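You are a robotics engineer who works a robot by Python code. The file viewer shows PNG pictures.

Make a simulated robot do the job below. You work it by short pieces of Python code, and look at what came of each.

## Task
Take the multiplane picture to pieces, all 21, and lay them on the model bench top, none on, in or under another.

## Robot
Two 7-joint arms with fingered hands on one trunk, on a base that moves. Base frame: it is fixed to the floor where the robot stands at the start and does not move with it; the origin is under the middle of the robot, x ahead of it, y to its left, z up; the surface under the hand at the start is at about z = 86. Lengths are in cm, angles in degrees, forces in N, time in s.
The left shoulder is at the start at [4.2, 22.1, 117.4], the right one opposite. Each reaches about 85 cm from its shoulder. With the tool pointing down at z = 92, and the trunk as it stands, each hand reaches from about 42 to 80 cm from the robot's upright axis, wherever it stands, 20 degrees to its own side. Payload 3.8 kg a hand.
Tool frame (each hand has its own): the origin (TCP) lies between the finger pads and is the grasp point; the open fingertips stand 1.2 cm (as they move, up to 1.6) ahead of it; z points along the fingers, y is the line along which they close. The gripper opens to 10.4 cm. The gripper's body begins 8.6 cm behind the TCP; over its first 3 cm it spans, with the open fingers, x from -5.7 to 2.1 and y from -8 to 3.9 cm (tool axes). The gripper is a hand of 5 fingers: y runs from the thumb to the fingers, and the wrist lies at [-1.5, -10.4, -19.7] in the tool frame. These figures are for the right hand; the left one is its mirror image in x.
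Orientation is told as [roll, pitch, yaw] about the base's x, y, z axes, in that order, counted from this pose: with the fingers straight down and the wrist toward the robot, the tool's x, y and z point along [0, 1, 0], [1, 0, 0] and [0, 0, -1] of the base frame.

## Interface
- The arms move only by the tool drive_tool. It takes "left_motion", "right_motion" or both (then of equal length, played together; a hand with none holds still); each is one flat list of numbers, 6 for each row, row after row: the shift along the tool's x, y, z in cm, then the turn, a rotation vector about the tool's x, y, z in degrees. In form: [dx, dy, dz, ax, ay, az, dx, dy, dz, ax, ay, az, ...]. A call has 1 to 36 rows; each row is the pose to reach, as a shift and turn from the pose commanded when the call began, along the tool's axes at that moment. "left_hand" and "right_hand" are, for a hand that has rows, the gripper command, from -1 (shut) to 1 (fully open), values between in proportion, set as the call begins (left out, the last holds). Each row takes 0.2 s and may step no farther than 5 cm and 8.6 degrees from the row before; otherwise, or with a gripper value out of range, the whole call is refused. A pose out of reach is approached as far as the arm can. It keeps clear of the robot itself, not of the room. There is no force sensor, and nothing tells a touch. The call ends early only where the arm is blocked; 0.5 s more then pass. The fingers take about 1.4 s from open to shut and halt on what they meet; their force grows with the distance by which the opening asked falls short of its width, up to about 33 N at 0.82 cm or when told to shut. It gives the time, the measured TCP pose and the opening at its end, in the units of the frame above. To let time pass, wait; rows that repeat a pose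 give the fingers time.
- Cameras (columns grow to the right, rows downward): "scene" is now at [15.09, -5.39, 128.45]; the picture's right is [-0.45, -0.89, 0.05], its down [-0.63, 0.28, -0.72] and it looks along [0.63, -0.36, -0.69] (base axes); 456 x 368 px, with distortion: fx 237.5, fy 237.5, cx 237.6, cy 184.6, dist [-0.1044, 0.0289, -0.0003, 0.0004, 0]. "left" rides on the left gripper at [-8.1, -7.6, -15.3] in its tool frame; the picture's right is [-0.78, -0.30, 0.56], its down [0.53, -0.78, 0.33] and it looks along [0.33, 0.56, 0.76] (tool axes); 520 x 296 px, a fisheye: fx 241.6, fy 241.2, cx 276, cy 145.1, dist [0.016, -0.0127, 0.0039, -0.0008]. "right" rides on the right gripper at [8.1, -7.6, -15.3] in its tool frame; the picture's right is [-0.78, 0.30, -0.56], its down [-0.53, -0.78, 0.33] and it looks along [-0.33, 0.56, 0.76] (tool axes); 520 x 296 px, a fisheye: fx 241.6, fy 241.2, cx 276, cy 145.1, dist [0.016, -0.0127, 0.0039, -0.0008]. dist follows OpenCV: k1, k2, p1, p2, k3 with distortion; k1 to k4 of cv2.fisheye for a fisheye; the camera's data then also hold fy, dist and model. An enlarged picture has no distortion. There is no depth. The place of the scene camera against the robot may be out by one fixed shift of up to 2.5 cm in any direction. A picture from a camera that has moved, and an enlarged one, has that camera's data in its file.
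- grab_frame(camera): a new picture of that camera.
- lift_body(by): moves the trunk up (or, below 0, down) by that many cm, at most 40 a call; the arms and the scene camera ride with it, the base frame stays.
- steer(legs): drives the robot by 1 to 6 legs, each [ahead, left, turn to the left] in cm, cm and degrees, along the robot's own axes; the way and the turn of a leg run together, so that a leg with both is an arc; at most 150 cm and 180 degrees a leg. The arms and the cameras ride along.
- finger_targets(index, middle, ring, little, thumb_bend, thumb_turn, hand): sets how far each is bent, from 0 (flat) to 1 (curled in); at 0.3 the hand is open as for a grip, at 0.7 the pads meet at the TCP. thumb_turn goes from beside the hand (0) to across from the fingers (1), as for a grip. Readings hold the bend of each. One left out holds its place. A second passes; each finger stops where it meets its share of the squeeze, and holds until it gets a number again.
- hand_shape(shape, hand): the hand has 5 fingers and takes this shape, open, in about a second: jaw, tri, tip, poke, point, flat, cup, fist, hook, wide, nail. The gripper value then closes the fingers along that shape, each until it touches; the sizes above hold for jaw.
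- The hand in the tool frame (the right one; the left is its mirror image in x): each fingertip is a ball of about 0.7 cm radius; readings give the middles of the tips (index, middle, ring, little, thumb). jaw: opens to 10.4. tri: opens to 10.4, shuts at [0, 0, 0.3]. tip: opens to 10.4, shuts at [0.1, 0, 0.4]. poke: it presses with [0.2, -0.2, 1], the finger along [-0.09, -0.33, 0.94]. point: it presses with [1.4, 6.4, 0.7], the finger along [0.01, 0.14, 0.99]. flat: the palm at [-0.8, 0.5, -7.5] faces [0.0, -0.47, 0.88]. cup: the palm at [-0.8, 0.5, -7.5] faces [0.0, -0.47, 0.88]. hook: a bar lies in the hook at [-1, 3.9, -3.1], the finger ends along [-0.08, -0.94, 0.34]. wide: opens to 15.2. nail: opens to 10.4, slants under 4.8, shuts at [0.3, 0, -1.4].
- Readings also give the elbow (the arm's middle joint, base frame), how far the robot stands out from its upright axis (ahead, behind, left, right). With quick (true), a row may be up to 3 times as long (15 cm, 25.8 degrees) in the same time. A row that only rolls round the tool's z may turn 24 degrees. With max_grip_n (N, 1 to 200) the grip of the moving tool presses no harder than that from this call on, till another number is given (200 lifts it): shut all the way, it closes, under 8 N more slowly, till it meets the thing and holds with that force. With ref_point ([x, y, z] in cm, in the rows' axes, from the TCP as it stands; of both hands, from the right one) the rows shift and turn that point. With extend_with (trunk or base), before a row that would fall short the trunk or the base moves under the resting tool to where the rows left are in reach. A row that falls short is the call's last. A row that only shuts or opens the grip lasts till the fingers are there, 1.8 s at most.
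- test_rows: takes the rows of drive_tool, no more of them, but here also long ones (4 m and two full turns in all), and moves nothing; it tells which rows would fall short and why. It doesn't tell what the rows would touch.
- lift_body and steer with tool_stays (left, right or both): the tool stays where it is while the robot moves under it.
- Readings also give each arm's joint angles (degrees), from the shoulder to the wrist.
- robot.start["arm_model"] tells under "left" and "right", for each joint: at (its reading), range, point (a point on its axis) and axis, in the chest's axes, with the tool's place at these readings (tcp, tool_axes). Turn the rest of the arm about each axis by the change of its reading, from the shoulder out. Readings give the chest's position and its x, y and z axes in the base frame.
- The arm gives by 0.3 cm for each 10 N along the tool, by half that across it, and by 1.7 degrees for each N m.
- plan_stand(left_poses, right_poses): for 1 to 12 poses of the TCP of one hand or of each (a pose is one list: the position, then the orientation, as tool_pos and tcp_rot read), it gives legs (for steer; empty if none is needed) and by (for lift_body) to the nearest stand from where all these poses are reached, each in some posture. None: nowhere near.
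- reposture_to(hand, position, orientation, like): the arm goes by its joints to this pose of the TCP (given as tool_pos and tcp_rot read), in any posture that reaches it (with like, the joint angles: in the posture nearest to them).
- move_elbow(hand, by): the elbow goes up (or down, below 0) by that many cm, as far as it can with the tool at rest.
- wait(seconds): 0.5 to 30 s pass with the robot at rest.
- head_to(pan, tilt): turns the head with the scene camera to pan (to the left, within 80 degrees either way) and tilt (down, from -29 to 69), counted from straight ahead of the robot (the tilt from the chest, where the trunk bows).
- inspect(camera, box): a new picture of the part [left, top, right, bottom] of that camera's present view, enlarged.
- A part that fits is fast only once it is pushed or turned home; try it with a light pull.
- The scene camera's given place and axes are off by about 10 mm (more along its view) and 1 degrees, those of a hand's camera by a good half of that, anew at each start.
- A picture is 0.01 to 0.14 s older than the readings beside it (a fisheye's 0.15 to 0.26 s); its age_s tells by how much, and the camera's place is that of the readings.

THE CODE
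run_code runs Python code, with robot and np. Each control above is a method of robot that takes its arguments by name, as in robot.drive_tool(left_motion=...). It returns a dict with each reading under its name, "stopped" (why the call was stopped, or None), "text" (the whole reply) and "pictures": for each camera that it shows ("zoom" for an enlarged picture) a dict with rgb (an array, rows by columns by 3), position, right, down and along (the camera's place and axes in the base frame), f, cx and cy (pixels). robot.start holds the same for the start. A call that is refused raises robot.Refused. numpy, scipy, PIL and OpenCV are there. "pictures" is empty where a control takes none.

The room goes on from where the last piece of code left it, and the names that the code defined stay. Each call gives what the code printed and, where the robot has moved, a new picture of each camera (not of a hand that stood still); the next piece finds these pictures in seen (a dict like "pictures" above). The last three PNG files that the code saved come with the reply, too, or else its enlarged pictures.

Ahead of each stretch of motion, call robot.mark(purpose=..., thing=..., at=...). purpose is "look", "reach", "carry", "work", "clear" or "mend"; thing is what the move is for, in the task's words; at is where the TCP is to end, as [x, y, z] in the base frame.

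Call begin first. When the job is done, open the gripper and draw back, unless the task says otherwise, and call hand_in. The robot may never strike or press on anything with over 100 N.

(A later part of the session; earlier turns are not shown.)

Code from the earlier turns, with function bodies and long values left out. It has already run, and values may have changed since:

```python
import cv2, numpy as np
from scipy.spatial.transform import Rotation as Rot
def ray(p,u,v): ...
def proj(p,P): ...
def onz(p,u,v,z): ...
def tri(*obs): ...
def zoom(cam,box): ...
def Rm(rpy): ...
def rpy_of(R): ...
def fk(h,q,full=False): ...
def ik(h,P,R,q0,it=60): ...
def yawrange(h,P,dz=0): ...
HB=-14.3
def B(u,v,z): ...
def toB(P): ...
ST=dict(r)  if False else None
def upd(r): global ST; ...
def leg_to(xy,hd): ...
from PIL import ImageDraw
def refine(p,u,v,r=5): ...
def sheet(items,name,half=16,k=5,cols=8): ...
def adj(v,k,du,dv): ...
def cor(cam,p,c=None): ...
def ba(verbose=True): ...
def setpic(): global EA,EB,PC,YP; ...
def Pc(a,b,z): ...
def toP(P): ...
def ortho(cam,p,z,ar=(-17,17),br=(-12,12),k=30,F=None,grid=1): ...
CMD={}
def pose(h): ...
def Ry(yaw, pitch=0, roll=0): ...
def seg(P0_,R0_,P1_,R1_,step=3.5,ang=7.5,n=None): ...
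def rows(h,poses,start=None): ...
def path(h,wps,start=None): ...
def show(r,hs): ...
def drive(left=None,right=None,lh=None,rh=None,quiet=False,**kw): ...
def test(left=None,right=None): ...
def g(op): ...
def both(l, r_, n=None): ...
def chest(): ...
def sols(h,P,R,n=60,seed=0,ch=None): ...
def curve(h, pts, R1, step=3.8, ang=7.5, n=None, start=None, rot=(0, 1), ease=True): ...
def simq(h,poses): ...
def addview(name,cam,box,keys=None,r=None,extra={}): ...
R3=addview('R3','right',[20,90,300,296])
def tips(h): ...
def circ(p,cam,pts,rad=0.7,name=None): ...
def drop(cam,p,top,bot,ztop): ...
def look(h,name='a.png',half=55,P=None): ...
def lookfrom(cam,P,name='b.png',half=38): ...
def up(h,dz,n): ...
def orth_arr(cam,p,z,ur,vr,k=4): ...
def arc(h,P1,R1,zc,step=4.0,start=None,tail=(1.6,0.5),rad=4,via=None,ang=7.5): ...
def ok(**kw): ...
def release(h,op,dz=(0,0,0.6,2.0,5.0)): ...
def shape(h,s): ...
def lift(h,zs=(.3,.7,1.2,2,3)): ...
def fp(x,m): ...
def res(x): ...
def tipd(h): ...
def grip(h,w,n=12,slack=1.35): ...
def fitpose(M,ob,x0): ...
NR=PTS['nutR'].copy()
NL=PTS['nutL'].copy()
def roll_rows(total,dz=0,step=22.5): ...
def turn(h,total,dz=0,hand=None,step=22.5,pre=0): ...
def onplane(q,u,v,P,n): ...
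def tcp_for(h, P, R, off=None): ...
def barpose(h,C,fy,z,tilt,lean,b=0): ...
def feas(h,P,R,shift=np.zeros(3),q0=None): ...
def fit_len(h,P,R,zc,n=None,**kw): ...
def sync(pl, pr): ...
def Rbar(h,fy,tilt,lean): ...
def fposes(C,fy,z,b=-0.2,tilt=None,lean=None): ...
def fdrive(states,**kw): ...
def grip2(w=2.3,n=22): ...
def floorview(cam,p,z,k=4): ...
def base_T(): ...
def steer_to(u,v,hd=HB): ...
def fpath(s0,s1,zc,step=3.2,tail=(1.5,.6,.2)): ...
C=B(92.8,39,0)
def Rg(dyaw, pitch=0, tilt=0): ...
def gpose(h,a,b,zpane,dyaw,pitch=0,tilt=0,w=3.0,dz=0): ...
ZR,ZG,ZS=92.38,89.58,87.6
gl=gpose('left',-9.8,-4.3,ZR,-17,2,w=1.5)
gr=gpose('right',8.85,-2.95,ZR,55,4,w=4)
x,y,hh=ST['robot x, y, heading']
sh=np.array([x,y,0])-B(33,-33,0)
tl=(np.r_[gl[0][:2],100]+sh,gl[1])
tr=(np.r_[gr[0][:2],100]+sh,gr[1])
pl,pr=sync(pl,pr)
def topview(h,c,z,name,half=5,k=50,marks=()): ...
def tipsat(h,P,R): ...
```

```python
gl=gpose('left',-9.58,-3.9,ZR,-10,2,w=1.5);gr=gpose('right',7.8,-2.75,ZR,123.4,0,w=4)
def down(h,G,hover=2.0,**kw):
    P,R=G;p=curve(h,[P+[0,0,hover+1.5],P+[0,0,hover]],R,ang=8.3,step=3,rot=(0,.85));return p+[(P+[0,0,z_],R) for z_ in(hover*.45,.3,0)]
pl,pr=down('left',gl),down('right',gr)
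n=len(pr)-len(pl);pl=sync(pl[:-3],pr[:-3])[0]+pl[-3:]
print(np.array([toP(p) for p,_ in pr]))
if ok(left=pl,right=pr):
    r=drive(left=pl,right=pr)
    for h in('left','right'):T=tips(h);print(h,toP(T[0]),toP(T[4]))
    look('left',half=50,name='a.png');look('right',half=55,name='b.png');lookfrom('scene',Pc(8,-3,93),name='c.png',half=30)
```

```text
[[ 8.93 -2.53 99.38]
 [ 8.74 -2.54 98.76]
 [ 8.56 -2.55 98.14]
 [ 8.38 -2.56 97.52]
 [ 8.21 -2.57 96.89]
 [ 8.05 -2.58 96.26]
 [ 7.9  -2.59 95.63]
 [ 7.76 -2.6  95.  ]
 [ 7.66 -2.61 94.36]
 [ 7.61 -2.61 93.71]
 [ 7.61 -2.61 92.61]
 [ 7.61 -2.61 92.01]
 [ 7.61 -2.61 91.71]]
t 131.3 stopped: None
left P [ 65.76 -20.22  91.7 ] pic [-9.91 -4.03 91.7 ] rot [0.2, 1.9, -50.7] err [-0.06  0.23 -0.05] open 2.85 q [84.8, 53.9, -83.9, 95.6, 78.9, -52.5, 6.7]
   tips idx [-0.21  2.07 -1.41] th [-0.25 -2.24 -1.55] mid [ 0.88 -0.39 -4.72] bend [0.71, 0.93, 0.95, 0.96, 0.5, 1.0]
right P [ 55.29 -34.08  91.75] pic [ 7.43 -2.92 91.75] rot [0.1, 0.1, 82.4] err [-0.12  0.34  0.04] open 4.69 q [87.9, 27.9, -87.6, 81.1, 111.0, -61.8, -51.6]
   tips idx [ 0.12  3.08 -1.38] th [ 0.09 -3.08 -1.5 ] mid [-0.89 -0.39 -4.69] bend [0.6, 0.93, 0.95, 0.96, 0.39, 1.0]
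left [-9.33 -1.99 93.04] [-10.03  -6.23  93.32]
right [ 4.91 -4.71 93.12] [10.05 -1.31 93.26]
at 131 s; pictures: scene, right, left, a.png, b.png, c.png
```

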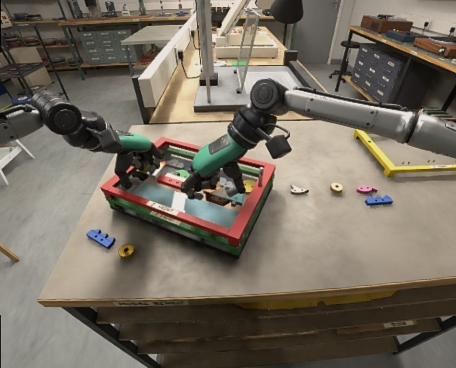

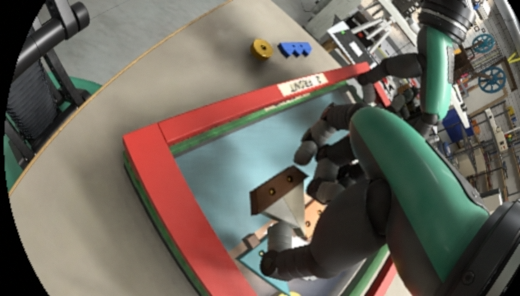

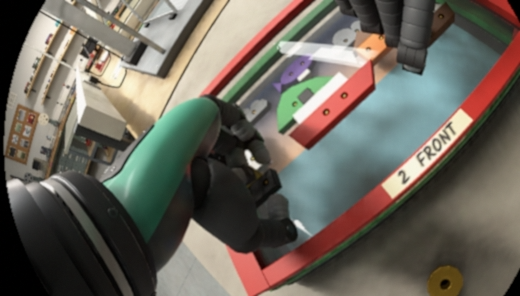

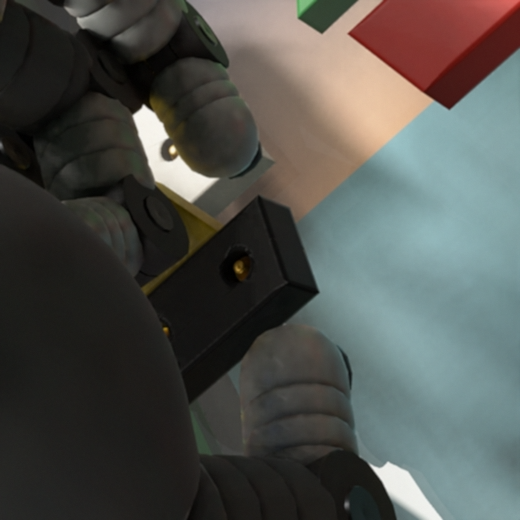

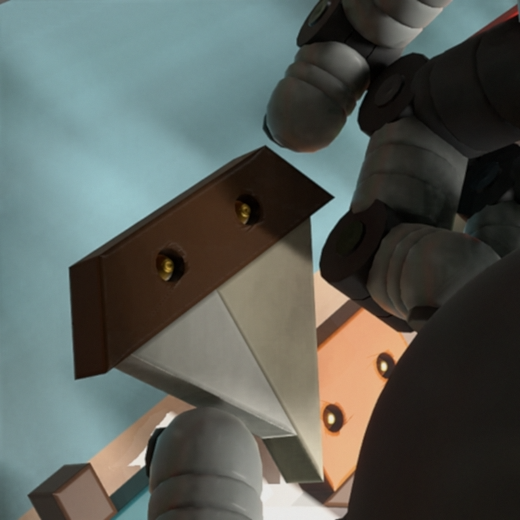

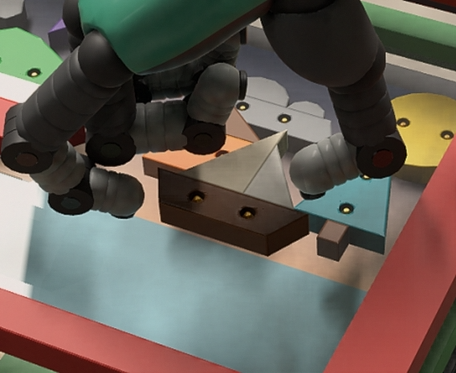

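```python
def gripn(ws,n=10,slack=1.45):
    a={h:[CMD[h]] for h in ws};a.update({h[0]+'h':-1 for h in ws})
    r=drive(**a,max_grip_n=n,quiet=True);good=False
    for i in range(4):
        d={h:tipd(h) for h in ws}
        if all(d[h]<ws[h]+slack for h in ws):good=True;break
        print('still',d,r['time']);r=upd(robot.wait(seconds=0.6))
        if all(abs(d[h]-tipd(h))<.04 for h in ws):break
    show(r,ws)
    for h in ws:T=tips(h);print(h,toP(T[0]),toP(T[4]),'dist',round(tipd(h),2))
    return good and all(tipd(h)>ws[h]+0.5 for h in ws)
def liftn(hs,zs=(.2,.6,1.1,1.8,2.8)):
    r=drive(**{h:[(CMD[h][0]+[0,0,z_],CMD[h][1]) for z_ in zs] for h in hs},quiet=True);print('lifted',r['stopped'],{h:round(tipd(h),2) for h in hs});return r
good=gripn({'left':1.5,'right':4.07})
if good:
    robot.mark(purpose='work',thing='sailing boat figures',at=list(CMD['right'][0]+[0,0,2.8]))
    liftn(['left','right'])
look('left',half=50,name='a.png');look('right',half=55,name='b.png');
```

```text
t 133.0 stopped: None
left P [ 65.71 -20.17  91.78] pic [-9.91 -4.11 91.78] rot [0.3, 1.8, -50.6] err [-0.11  0.28  0.03] open 0.95 q [84.8, 54.0, -83.8, 95.7, 78.9, -52.5, 6.7]
   tips idx [-0.36  1.11 -1.34] th [-0.35 -1.54 -1.51] mid [ 0.92 -0.35 -5.18] bend [0.74, 0.96, 0.98, 0.99, 0.5, 1.0]
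right P [ 55.27 -34.27  91.53] pic [ 7.58 -2.81 91.53] rot [0.1, 0.2, 82.4] err [-0.14  0.15 -0.18] open 3.68 q [87.8, 27.8, -87.7, 80.9, 111.0, -61.9, -51.7]
   tips idx [ 0.2   2.49 -1.55] th [ 0.07 -2.55 -1.55] mid [-0.91 -0.47 -5.51] bend [0.68, 0.98, 1.0, 1.0, 0.46, 1.0]
left [-9.35 -3.03 93.08] [-9.82 -5.64 93.34] dist 2.66
right [ 5.6  -4.34 93.07] [ 9.75 -1.48 93.09] dist 5.04
lifted None {'left': 2.49, 'right': 5.05}
at 135 s; pictures: scene, right, left, a.png, b.png
```

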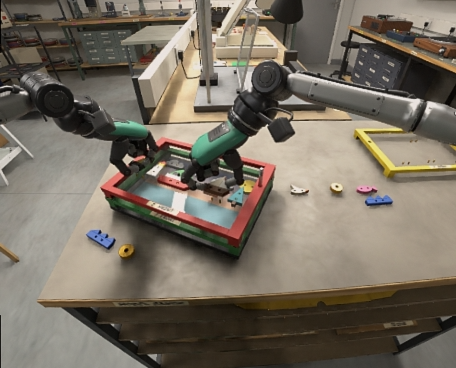

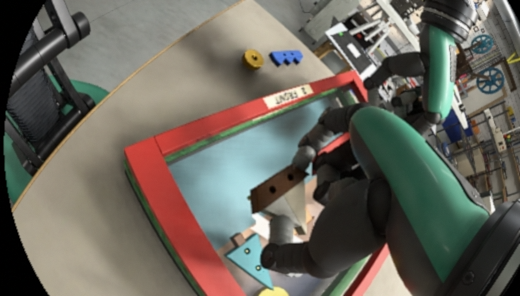

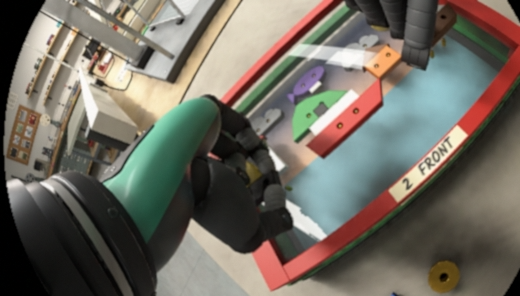

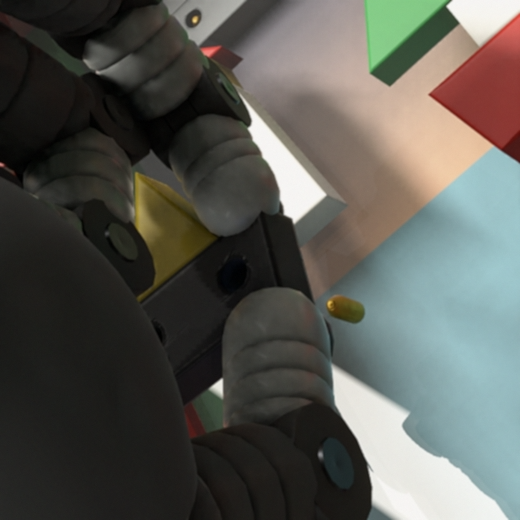

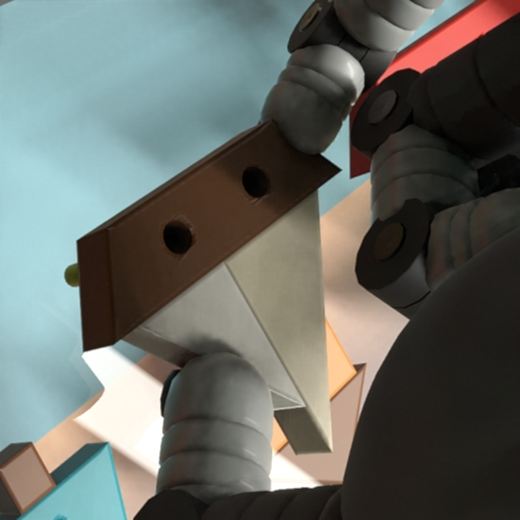

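```python
def sync_tail(pl,pr,k=2):
    a,b=sync(pl[:-k],pr[:-k]);return a+pl[-k:],b+pr[-k:]
tl=(Pc(3.0,-18.0,85.5),Ry(YP-5,2));tr=(B(56.5,16.8,85.42),Ry(HB+90))
pl=arc('left',*tl,95.5,rad=2,step=3.5);pr=arc('right',*tr,99,rad=1.8,step=3.8)
pl,pr=sync_tail(pl,pr);print(np.array([np.r_[toP(a[0]),toP(b[0])] for a,b in zip(pl,pr)]))
robot.mark(purpose='carry',thing='sailing boat figures',at=list(tr[0]))
if ok(left=pl,right=pr):
    r=drive(left=pl,right=pr);print(tipd('left'),tipd('right'))
    look('left',half=50,name='a.png');look('right',half=55,name='b.png')
```

```text
[[ -8.34  -5.43  95.24   7.77  -2.54  98.14]
 [ -6.77  -7.17  95.5   10.78  -1.13  99.  ]
 [ -5.11  -9.    95.5   14.1    0.42  99.  ]
 [ -3.46 -10.84  95.5   17.41   1.97  99.  ]
 [ -1.8  -12.67  95.5   20.72   3.52  99.  ]
 [ -0.15 -14.51  95.5   24.03   5.07  99.  ]
 [  1.45 -16.28  95.35  27.34   6.62  99.  ]
 [  2.68 -17.64  94.18  30.25   7.98  97.98]
 [  2.99 -17.99  92.04  30.35   8.03  94.33]
 [  3.   -18.    89.57  30.35   8.03  90.68]
 [  3.   -18.    87.1   30.35   8.03  87.02]
 [  3.   -18.    86.    30.35   8.03  85.92]
 [  3.   -18.    85.5   30.35   8.03  85.42]]
t 137.5 stopped: None
left P [ 46.73 -20.71  85.46] pic [  2.88 -18.13  85.46] rot [-0.2, 2.3, -45.5] err [-0.02  0.18 -0.04] open 0.99 q [75.1, 67.0, -92.5, 134.6, 42.6, -54.7, 48.8]
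   tips idx [-0.37  1.11 -1.4 ] th [-0.24 -1.42 -1.51] mid [ 0.92 -0.22 -5.87] bend [0.74, 1.0, 1.0, 1.0, 0.5, 1.0]
right P [ 48.48 -58.4   85.23] pic [30.3   7.79 85.23] rot [0.1, 0.0, 75.6] err [-0.14  0.2  -0.19] open 3.63 q [77.7, 58.4, -84.6, 83.9, 117.9, -65.5, -76.0]
   tips idx [ 0.24  2.43 -1.4 ] th [ 0.23 -2.62 -1.52] mid [-0.94 -0.38 -5.79] bend [0.68, 1.0, 1.0, 1.0, 0.47, 1.0]
2.5357247484693604 5.051435439555771
at 137 s; pictures: scene, right, left, a.png, b.png
```

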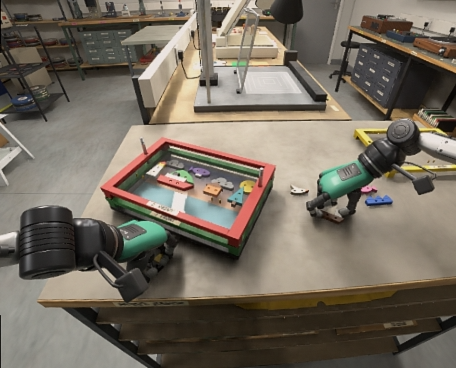

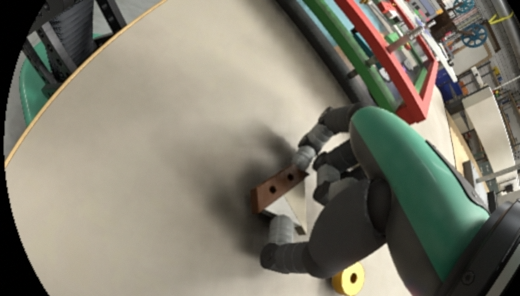

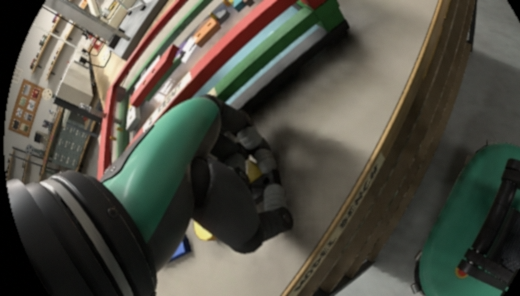

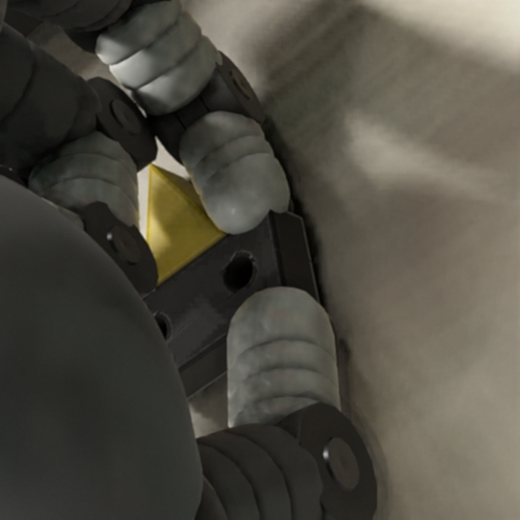

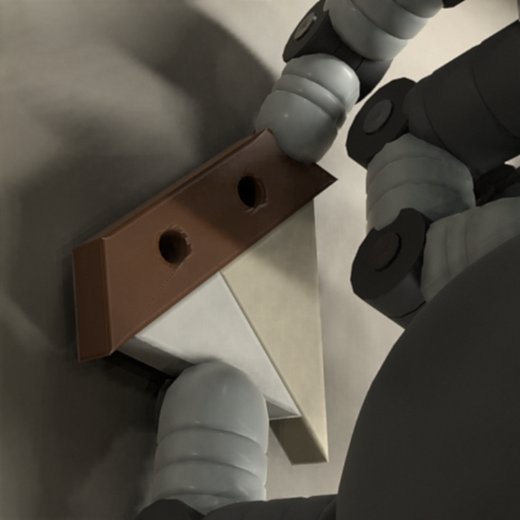

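```python
def resync(h,k=0.8):
    P,R=pose(h);p,r_=CMD[h];CMD[h]=(p+k*(P-p),r_@Rot.from_rotvec(k*Rot.from_matrix(r_.T@R).as_rotvec()).as_matrix())
def releasen(ops,dz=(0.03,0.03,0.03,0.5,2.0)):
    a={h:[(CMD[h][0]+[0,0,z_],CMD[h][1]) for z_ in dz] for h in ops};a.update({h[0]+'h':g(o) for h,o in ops.items()})
    r=drive(**a,quiet=True)
    for h in ops:print(h,'released',round(tipd(h),2),pose(h)[0]-CMD[h][0]);resync(h)
    return r
robot.mark(purpose='clear',thing='sailing boat figures',at=list(CMD['right'][0]+[0,0,2]))
releasen({'left':3.2,'right':4.75})
gr=gpose('right',-1.6,-2.55,ZR-.05,0,0,w=2.85)
robot.mark(purpose='reach',thing='red ship figure',at=list(gr[0]))
pr=arc('right',gr[0]+[0,0,1.8],gr[1],99.2,tail=None,rad=3,ang=8.3)
wl=(Pc(-24,-8,99),Rbar('left',YP+45,20,8))
pl=path('left',[(CMD['left'][0]+[0,0,4],None)]);pl+=curve('left',[Pc(0,-18,99),Pc(-20,-16,99),wl[0]],wl[1],start=pl[-1],step=4.2)
pl+=[pl[-1]]*(len(pr)-len(pl));print(len(pl),len(pr))
if ok(left=pl,right=pr):
    r=drive(left=pl,right=pr,rh=g(4.0));resync('right');resync('left')
    topview('right',(-2,-3),93.33,'a.png',marks=tipsat('right',*gr))
```

```text
left released 4.67 [-0.02  0.24  0.  ]
right released 6.19 [-0.24  0.1  -0.17]
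17 17
t 144.0 stopped: None
left P [71.92 -7.   99.  ] pic [-23.94  -7.99  99.  ] rot [20.2, -8.0, -85.9] err [-0.03 -0.05  0.  ] open 3.19 q [86.6, 67.8, -78.8, 83.2, 118.5, -53.3, -72.6]
   tips idx [-0.24  2.28 -1.44] th [-0.18 -2.39 -1.5 ] mid [ 0.93 -0.35 -4.65] bend [0.7, 0.93, 0.95, 0.96, 0.5, 1.0]
right P [ 61.23 -27.38  93.47] pic [-1.53 -2.79 93.47] rot [-0.1, 0.1, -40.8] err [-0.15  0.32  0.01] open 4.05 q [94.7, -2.3, -95.4, 72.8, 53.8, -92.4, 102.4]
   tips idx [ 0.09  2.68 -1.4 ] th [ 0.11 -2.73 -1.48] mid [-0.92 -0.44 -4.64] bend [0.64, 0.93, 0.95, 0.96, 0.43, 1.0]
at 144 s; pictures: scene, right, left, a.png
```

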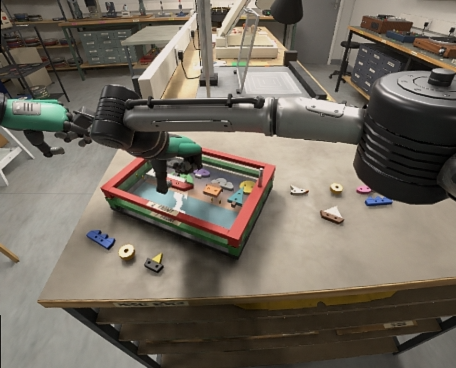

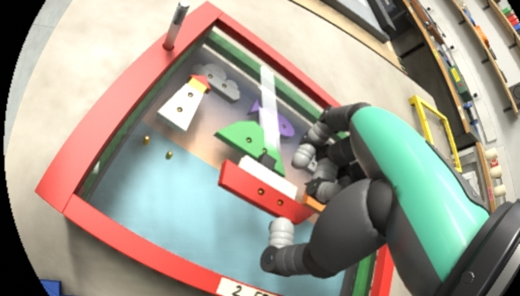

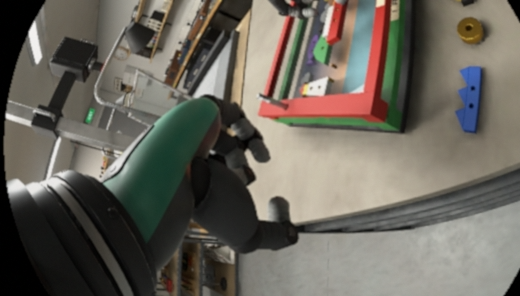

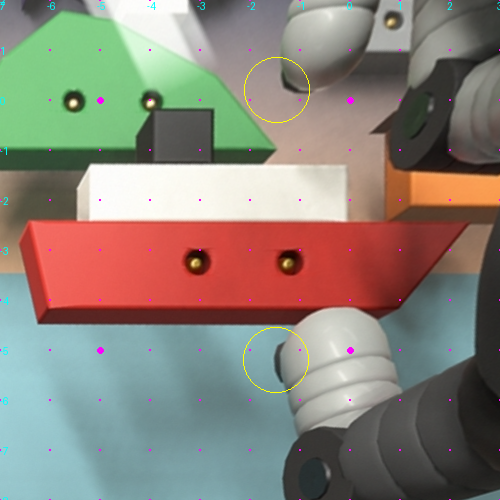

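```python
def pick(h,G,w,thing,n=10):
    P,R=G;r=drive(**{h:[(P+[0,0,z_],R) for z_ in(.9,.3,0)]},quiet=True);print('down err',pose(h)[0]-P,r['stopped'])
    good=gripn({h:w},n)
    if good:
        robot.mark(purpose='work',thing=thing,at=list(P+[0,0,2.8]));liftn([h])
        good=tipd(h)>w+0.55
    look(h,half=55,name='a.png');print('good',good);return good
def carry(h,tg,R,thing,zc,rad=2.0,**kw):
    robot.mark(purpose='carry',thing=thing,at=list(tg));p=arc(h,tg,R,zc,rad=rad,ang=8.3,**kw)
    if ok(**{h:p}):
        r=drive(**{h:p});print(tipd(h));look(h,half=55,name='b.png');return True
gr=gpose('right',-1.7,-2.7,ZR-.05,0,0,w=2.85)
good=pick('right',gr,2.85,'red ship figure')
if good: carry('right',B(66,9.5,85.35),Ry(HB),'red ship figure',99,rad=3.5)
```

```text
down err [ 0.13 -0.03  0.15] None
t 146.2 stopped: None
right P [ 61.43 -27.54  91.79] pic [-1.54 -2.54 91.79] rot [-0.1, 0.0, -40.8] err [ 0.1  -0.01  0.13] open 2.6 q [91.3, -2.1, -93.7, 72.5, 49.8, -92.8, 101.8]
   tips idx [ 0.28  1.9  -1.36] th [ 0.16 -2.12 -1.49] mid [-0.92 -0.44 -4.64] bend [0.71, 0.93, 0.95, 0.96, 0.5, 1.0]
right [-1.82 -0.64 93.15] [-1.7  -4.66 93.28] dist 4.02
lifted None {'right': 3.85}
good True
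t 151.5 stopped: None
right P [ 39.38 -66.14  85.5 ] pic [42.1   5.94 85.5 ] rot [0.0, -0.2, -14.4] err [ 0.18 -0.14  0.15] open 2.21 q [76.7, 91.4, -93.8, 126.6, 44.3, -44.5, 55.0]
   tips idx [ 0.27  1.83 -1.26] th [ 0.25 -1.98 -1.57] mid [-0.78 -0.24 -5.8 ] bend [0.72, 1.0, 1.0, 1.0, 0.5, 1.0]
3.8226430646870497
at 152 s; pictures: scene, right, a.png, b.png
```

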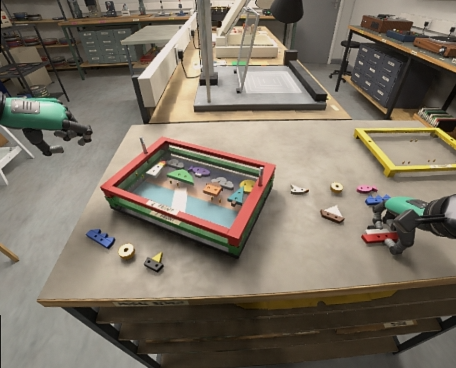

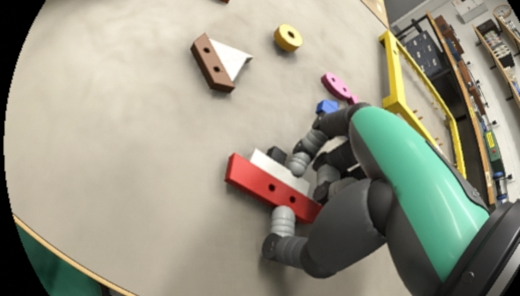

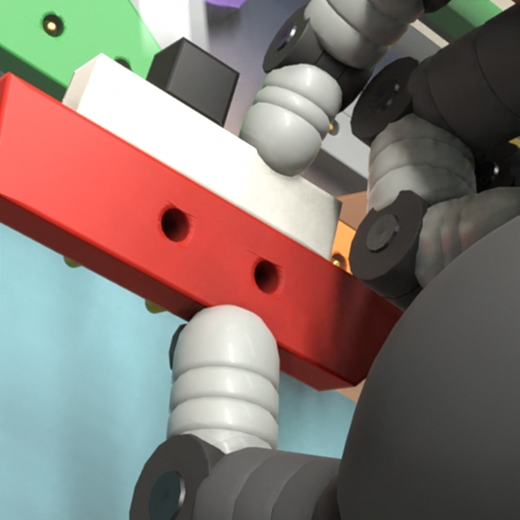

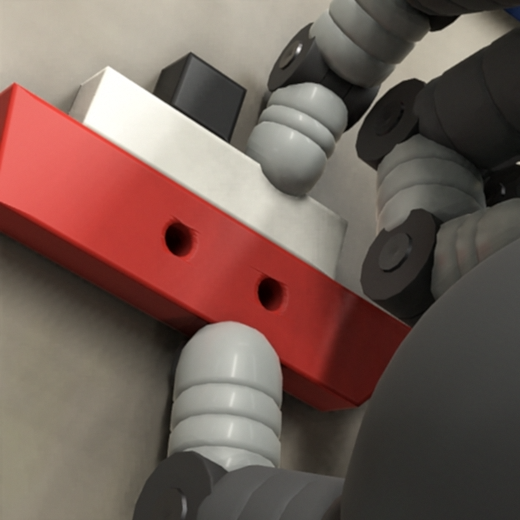

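```python
robot.mark(purpose='clear',thing='red ship figure',at=list(CMD['right'][0]+[0,0,2]))
releasen({'right':4.1})
robot.mark(purpose='reach',thing='red frame 2',at=list(fposes(PC,YP,93.0)[1][0]))
tl,tr=fposes(PC,YP,95.3)
pl=arc('left',*tl,99,tail=None,ang=8.3,rad=3);pr=arc('right',*tr,99,tail=None,ang=8.3,rad=3.5)
pl,pr=sync(pl,pr);print(np.array([np.r_[toP(a[0]),toP(b[0])] for a,b in zip(pl,pr)]));print(simq('right',pr)[-1])
if ok(left=pl,right=pr):
    r=drive(left=pl,right=pr,lh=g(3.7),rh=g(3.7));resync('left');resync('right')
    zl=look('left',half=55,name='a.png');zr=look('right',half=55,name='b.png')
    for h,z_,N,nm in(('left',zl,NL,'a.png'),('right',zr,NR,'b.png')):circ(z_,h,[N,np.r_[N[:2],93.25]],0.4,nm)
```

```text
right released 5.68 [ 0.28 -0.05 -0.07]
[[-23.06  -7.14  99.    42.     5.91  91.  ]
 [-22.16  -6.29  99.    42.     5.91  94.71]
 [-21.26  -5.44  99.    41.08   5.74  98.17]
 [-20.36  -4.59  99.    37.94   5.16  99.  ]
 [-19.46  -3.74  99.    34.66   4.55  99.  ]
 [-18.56  -2.89  99.    31.39   3.95  99.  ]
 [-17.66  -2.04  99.    28.11   3.34  99.  ]
 [-16.76  -1.19  99.    24.84   2.73  99.  ]
 [-15.91  -0.39  98.54  21.56   2.13  99.  ]
 [-15.06   0.42  98.07  18.29   1.52  99.  ]
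 [-14.84   0.62  96.16  15.25   0.96  97.84]
 [-14.62   0.83  94.25  14.62   0.84  94.26]]
[ 81.82  53.47 -89.58 126.45  27.87 -50.65  19.3    0.  ]
t 156.8 stopped: None
left P [ 72.37 -19.76  94.48] pic [-14.57   0.67  94.48] rot [36.0, -7.9, -130.7] err [-0.15  0.06  0.23] open 3.72 q [78.3, 41.7, -70.3, 55.4, 129.7, -72.8, -124.5]
   tips idx [-0.17  2.62 -1.41] th [-0.22 -2.67 -1.54] mid [ 0.93 -0.35 -4.65] bend [0.66, 0.93, 0.95, 0.96, 0.45, 1.0]
right P [ 53.53 -41.9   94.28] pic [14.5   0.85 94.28] rot [-36.1, -8.1, 48.9] err [0.08 0.09 0.02] open 3.64 q [85.0, 53.2, -93.6, 125.9, 26.9, -49.4, 22.1]
   tips idx [ 0.22  2.47 -1.25] th [ 0.27 -2.71 -1.51] mid [-0.82 -0.39 -4.81] bend [0.67, 0.93, 0.95, 0.96, 0.45, 1.0]
at 157 s; pictures: scene, right, left, a.png, b.png
```

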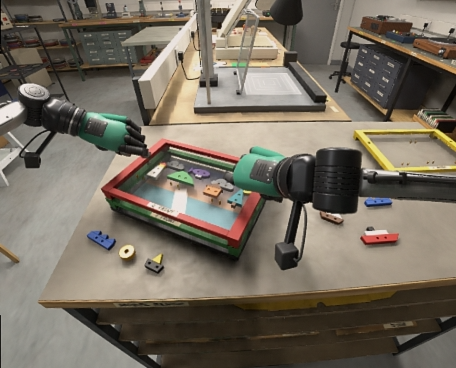

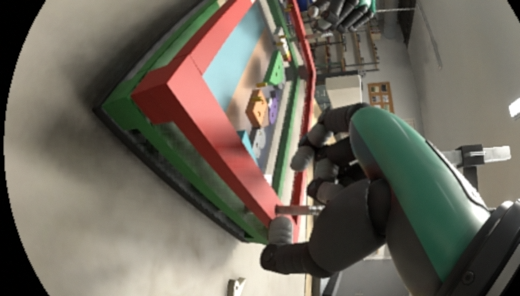

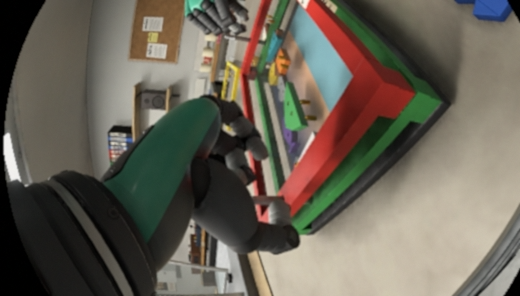

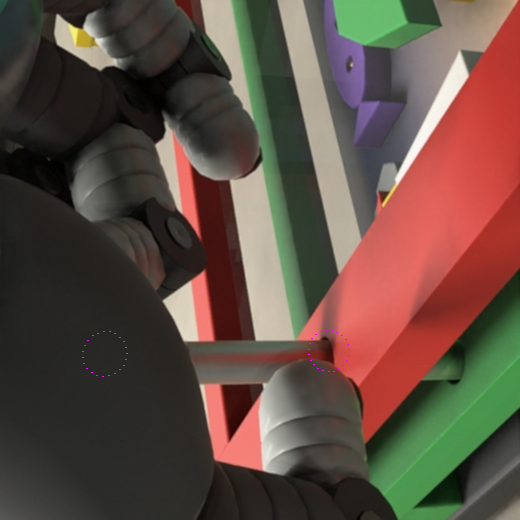

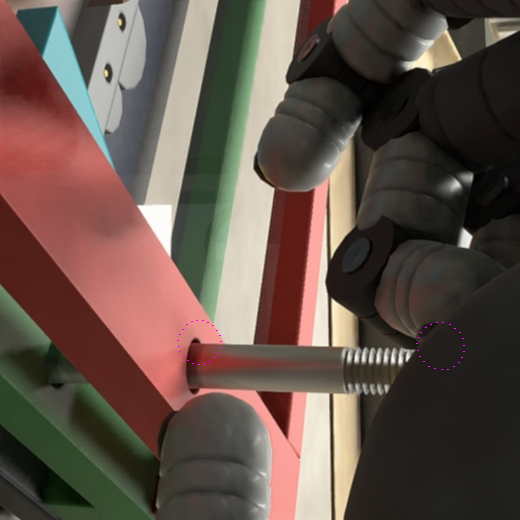

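```python
C2=PC+0.22*EA
r=fdrive([(C2,YP,z_) for z_ in(94.3,93.4,93.0)])
grip2()
if 3.0<tipd('left')<3.65 and 3.0<tipd('right')<3.65:
    robot.mark(purpose='work',thing='red frame 2',at=list(CMD['right'][0]+[0,0,9]))
    r=fdrive([(C2,YP,93.0+d) for d in(.05,.2,.5,.9,1.5,2.2)])
    print(tipd('left'),tipd('right'))
zl=look('left',half=55,name='a.png');zr=look('right',half=55,name='b.png');zs_=lookfrom('scene',Pc(0,0,93),name='c.png',half=90)
```

```text
t 157.8 stopped: None
left P [ 72.51 -20.12  91.93] pic [-14.39   1.01  91.93] rot [36.0, -8.0, -130.7] err [ 0.13 -0.13 -0.02] open 3.72 q [77.6, 41.0, -72.4, 54.2, 131.3, -71.2, -126.9]
   tips idx [-0.17  2.62 -1.41] th [-0.22 -2.67 -1.54] mid [ 0.93 -0.35 -4.65] bend [0.66, 0.93, 0.95, 0.96, 0.45, 1.0]
right P [ 53.33 -42.28  91.86] pic [14.92  0.94 91.86] rot [-36.1, -8.1, 49.4] err [ 0.03 -0.12 -0.1 ] open 3.64 q [84.7, 53.5, -96.4, 125.2, 23.2, -47.2, 24.1]
   tips idx [ 0.21  2.49 -1.42] th [ 0.27 -2.71 -1.51] mid [-0.82 -0.39 -4.81] bend [0.67, 0.93, 0.95, 0.96, 0.45, 1.0]
t 160.1 stopped: None
left P [ 72.58 -19.9   92.3 ] pic [-14.6    0.92  92.3 ] rot [36.2, -7.7, -130.5] err [0.2  0.09 0.35] open 1.37 q [77.8, 41.4, -72.4, 54.6, 131.3, -71.1, -126.6]
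   tips idx [-0.25  1.23 -1.22] th [-0.17 -1.91 -1.34] mid [ 0.79 -0.37 -5.21] bend [0.73, 0.96, 0.98, 0.99, 0.5, 1.0]
right P [ 53.42 -42.4   92.05] pic [14.95  1.09 92.05] rot [-36.1, -8.2, 49.2] err [ 0.12 -0.24  0.09] open 1.98 q [84.7, 53.6, -96.3, 125.3, 23.4, -47.4, 24.2]
   tips idx [ 0.35  1.77 -1.4 ] th [ 0.34 -1.44 -1.63] mid [-0.93 -0.42 -5.29] bend [0.72, 0.97, 0.99, 1.0, 0.5, 1.0]
left [-13.49   0.01  93.29] [-16.62  -0.01  93.02] 3.14
right [13.33 -0.02 93.22] [16.53 -0.15 92.95] 3.22
t 161.7 stopped: None
left P [ 72.56 -19.92  94.01] pic [-14.57   0.92  94.01] rot [35.9, -7.8, -130.6] err [ 0.18  0.07 -0.14] open 1.24 q [79.1, 42.0, -71.7, 55.9, 130.5, -72.0, -124.3]
   tips idx [-0.47  1.28 -1.16] th [-0.32 -1.83 -1.27] mid [ 0.82 -0.2  -5.94] bend [0.73, 1.0, 1.0, 1.0, 0.5, 1.0]
right P [ 53.3  -42.37  94.03] pic [15.01  0.98 94.03] rot [-36.0, -8.0, 49.2] err [-0.   -0.21 -0.13] open 1.87 q [87.1, 54.2, -95.1, 126.6, 27.7, -48.7, 22.2]
   tips idx [ 0.48  1.74 -1.25] th [ 0.37 -1.54 -1.51] mid [-0.95 -0.23 -5.84] bend [0.72, 1.0, 1.0, 1.0, 0.5, 1.0]
3.11555773498101 3.292126972034949
at 162 s; pictures: scene, right, left, a.png, b.png, c.png
```

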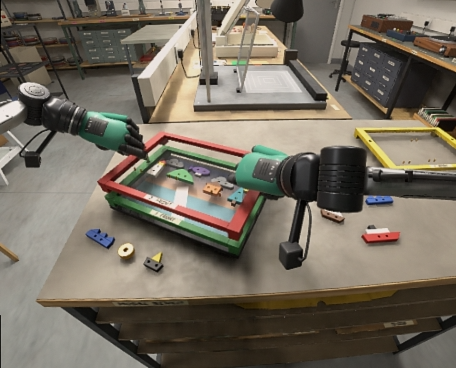

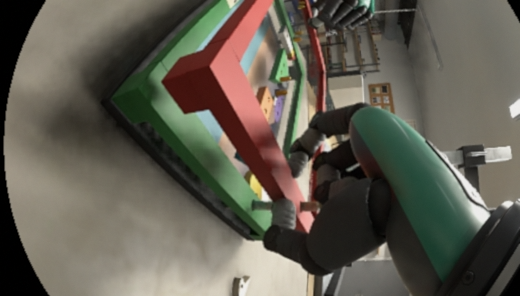

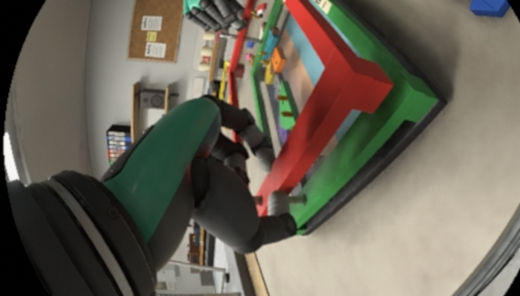

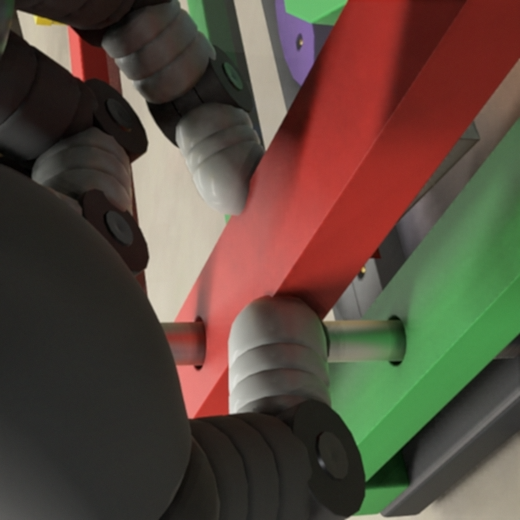

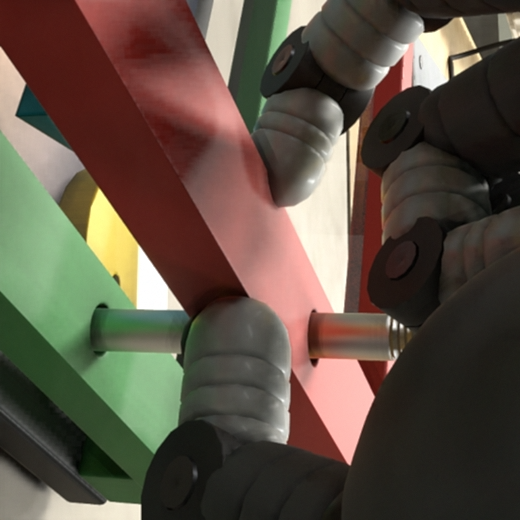

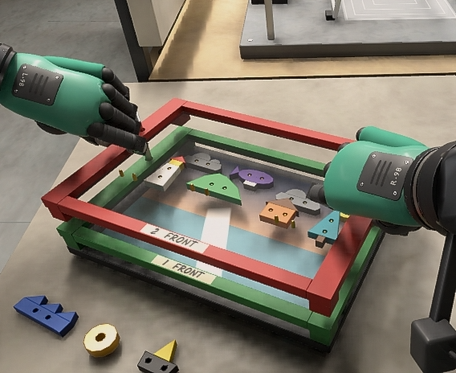

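```python
r=fdrive([(C2,YP,93.0+d) for d in(3,3.8,4.6,5.4,6.4,7.7,9)]);print(tipd('left'),tipd('right'))
if r['stopped'] is None and min(tipd('left'),tipd('right'))>2.9:
    CR=B(55.6,41.6,0)
    robot.mark(purpose='carry',thing='red frame 2',at=list(fposes(CR,HB,88.8)[1][0]))
    Rz,t,dy=steer_to(55.5,-30.5)
    s0=(Rz@C2+t,YP+dy,102.0)
    sts=fpath(s0,(CR,HB,91.5),102,tail=None)
    print([toB(s[0]).round(1).tolist() for s in sts])
    r=fdrive(sts);print(tipd('left'),tipd('right'))
    zs_=lookfrom('scene',B(55.6,39,88),name='c.png',half=110)
```

```text
t 163.6 stopped: None
left P [ 72.6  -19.97 100.87] pic [-14.56   0.99 100.87] rot [35.9, -7.8, -130.5] err [ 0.22  0.02 -0.08] open 1.23 q [85.2, 43.1, -70.9, 58.2, 129.8, -75.4, -117.8]
   tips idx [-0.47  1.28 -1.16] th [-0.32 -1.83 -1.27] mid [ 0.82 -0.2  -5.94] bend [0.73, 1.0, 1.0, 1.0, 0.5, 1.0]
right P [ 53.33 -42.42 100.93] pic [ 15.02   1.03 100.93] rot [-36.0, -8.0, 49.3] err [ 0.03 -0.26 -0.03] open 1.83 q [94.4, 55.1, -90.4, 128.6, 41.1, -52.7, 16.5]
   tips idx [ 0.48  1.74 -1.25] th [ 0.37 -1.54 -1.51] mid [-0.95 -0.23 -5.84] bend [0.72, 1.0, 1.0, 1.0, 0.5, 1.0]
3.11555773498101 3.292126972034949
leg [  2.7 -23.    0.1] at [ 55.59 -30.18   0.  ] -14.3 None 166.0 dy -0.15
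[[50.4, 28.6, 102.0], [51.6, 31.5, 102.0], [52.7, 34.5, 102.0], [53.9, 37.4, 101.9], [55.0, 40.1, 100.6], [55.5, 41.4, 97.8], [55.6, 41.6, 94.7], [55.6, 41.6, 91.5]]
t 168.0 stopped: None
left P [ 77.38 -49.93  90.33] pic [ 5.02 24.16 90.33] rot [35.7, -7.9, -104.5] err [ 0.09 -0.04 -0.12] open 1.21 q [78.7, 27.8, -73.5, 44.0, 121.2, -47.1, -107.0]
   tips idx [-0.25  1.35 -1.17] th [-0.18 -1.92 -1.24] mid [ 0.82 -0.2  -5.94] bend [0.73, 1.0, 1.0, 1.0, 0.5, 1.0]
right P [ 70.37 -78.52  90.34] pic [31.26 37.5  90.34] rot [-36.1, -7.6, 76.0] err [ 0.29 -0.29 -0.12] open 1.78 q [79.2, 26.4, -73.8, 42.3, 121.5, -47.2, -107.9]
   tips idx [ 0.19  1.72 -1.25] th [ 0.34 -1.57 -1.55] mid [-0.95 -0.23 -5.84] bend [0.72, 1.0, 1.0, 1.0, 0.5, 1.0]
3.2714981277696005 3.3070530688212427
at 168 s; pictures: scene, right, left, c.png
```

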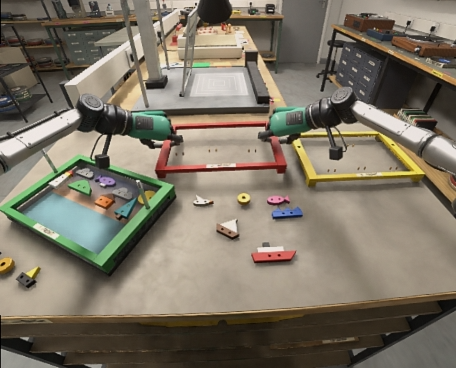

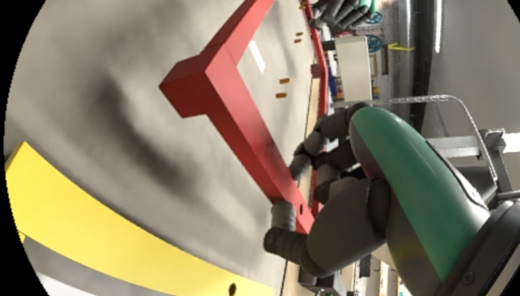

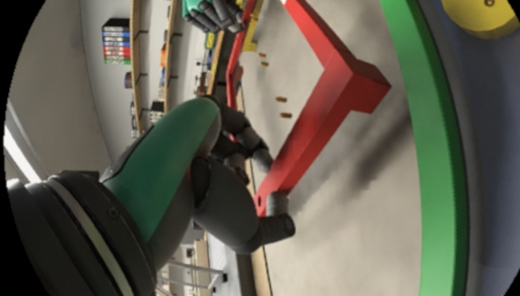

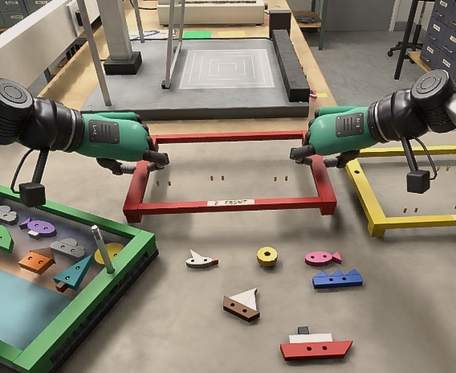

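```python
q=cor('scene',zs_)
print('red',[toB(onz(q,*uv,91.7)) for uv in[(122,209),(336,200)]],'yellow',[toB(onz(q,*uv,88.95)) for uv in[(374,223),(342,150)]],'green',[toB(onz(q,*uv,90.45)) for uv in[(157,236),(2,186)]])
print('cam',toB(cor('left',seen['left'])['position']),toB(cor('right',seen['right'])['position']))
for h in('left','right'):print(h,toB(tips(h)[4]),toB(tips(h)[0]))
q=cor('right',seen['right']);print([toB(onz(q,*uv,88.95)) for uv in[(24,142),(150,245),(272,288)]])
```

```text
red [array([39.87, 30.04, 91.7 ]), array([71.31, 30.57, 91.7 ])] yellow [array([76.99, 28.19, 88.95]), array([76.92, 49.64, 88.95])] green [array([45.31, 25.35, 90.45]), array([18.8 , 38.6 , 90.45])]
cam [31.67 26.85 97.45] [78.62 27.17 96.26]
left [38.97 41.66 90.96] [42.22 41.63 91.31]
right [72.13 41.61 91.18] [68.85 41.89 91.46]
[array([77.36, 27.95, 88.95]), array([77.65, 33.73, 88.95]), array([77.09, 48.24, 88.95])]
at 168 s; pictures: none, as the robot has not moved
```

```python
r=fdrive([(CR,HB,z_) for z_ in(90.2,89.3,88.9,88.7)])
zl=lookfrom('left',B(41,31,87),half=55,name='a.png')
ez=[pose(h)[0][2]-CMD[h][0][2] for h in('left','right')];print(ez)
if min(ez)>0.02:
    robot.mark(purpose='clear',thing='red frame 2',at=list(CMD['right'][0]+[0,0,4]))
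    r=fdrive([(CR,HB,z_) for z_ in(88.85,88.85,88.85,88.85,89.3,90.5,92.5)],lh=g(3.6),rh=g(3.4))
```

```text
t 169.2 stopped: None
left P [ 77.35 -49.97  87.94] pic [ 5.07 24.16 87.94] rot [36.0, -8.0, -104.6] err [ 0.06 -0.08  0.29] open 1.23 q [76.2, 25.3, -71.5, 39.5, 121.7, -47.1, -111.5]
   tips idx [-0.25  1.35 -1.17] th [-0.17 -1.88 -1.49] mid [ 0.82 -0.2  -5.94] bend [0.73, 1.0, 1.0, 1.0, 0.5, 1.0]
right P [ 70.23 -78.49  87.75] pic [31.33 37.38 87.75] rot [-36.2, -7.6, 75.7] err [ 0.15 -0.26  0.09] open 1.79 q [76.6, 24.0, -71.9, 38.2, 121.8, -47.1, -112.0]
   tips idx [ 0.19  1.72 -1.25] th [ 0.44 -1.63 -1.53] mid [-0.95 -0.23 -5.84] bend [0.72, 1.0, 1.0, 1.0, 0.5, 1.0]
[np.float64(0.29013439259891527), np.float64(0.0884930932664787)]
t 171.9 stopped: None
left P [ 77.48 -49.98  91.39] pic [ 4.99 24.27 91.39] rot [35.8, -7.9, -104.3] err [ 0.19 -0.09 -0.06] open 3.66 q [80.0, 28.4, -75.4, 44.8, 122.5, -46.8, -106.3]
   tips idx [-0.19  2.55 -1.36] th [-0.08 -2.53 -1.54] mid [ 0.82 -0.3  -4.74] bend [0.66, 0.93, 0.95, 0.97, 0.46, 1.0]
right P [ 70.07 -78.34  91.59] pic [31.32 37.16 91.59] rot [-35.9, -7.8, 75.8] err [-0.01 -0.11  0.13] open 3.34 q [80.3, 27.3, -75.2, 44.0, 121.9, -47.1, -106.1]
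   tips idx [ 0.18  2.34 -1.28] th [ 0.15 -2.51 -1.5 ] mid [-0.91 -0.4  -4.62] bend [0.68, 0.93, 0.95, 0.96, 0.48, 1.0]
at 172 s; pictures: scene, right, left, a.png
```

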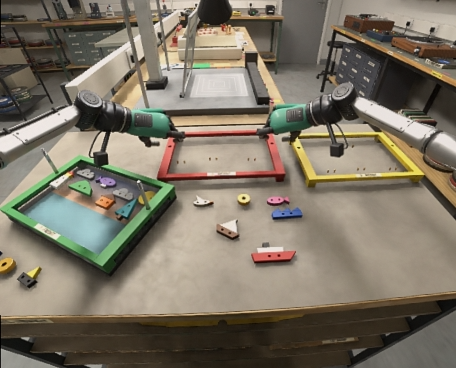

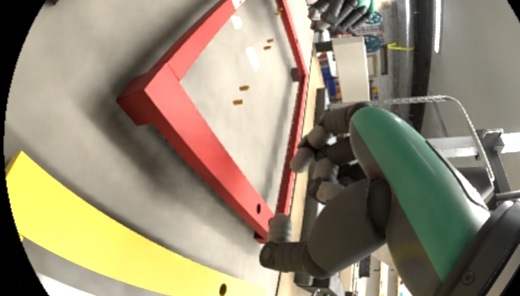

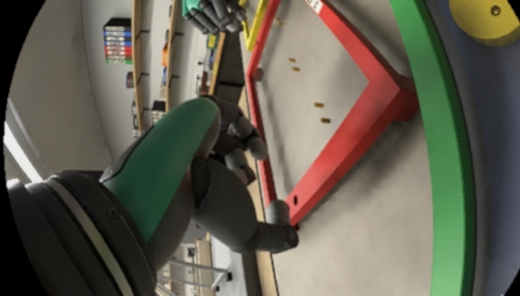

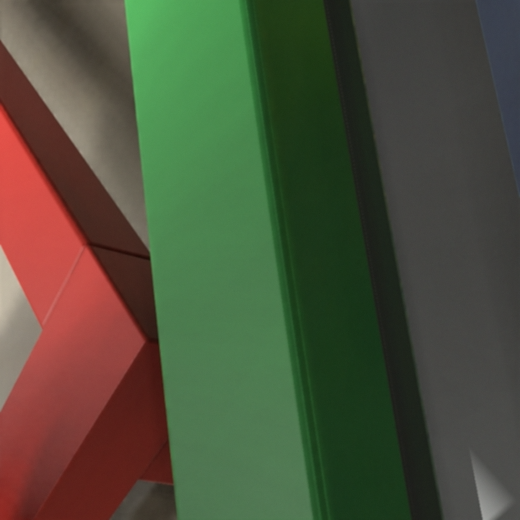

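```python
resync('left');resync('right')
zs_=zoom('scene',[0,120,330,330]);ortho('scene',zs_,87.1,(10,80),(-2,42),k=15,F=B,grid=2).save('a.png')
zs2=zoom('scene',[20,150,170,250]);ortho('scene',zs2,90.55,(-15,15),(-5,8),k=36).save('b.png')
```

```text
at 172 s; pictures: a.png, b.png
```

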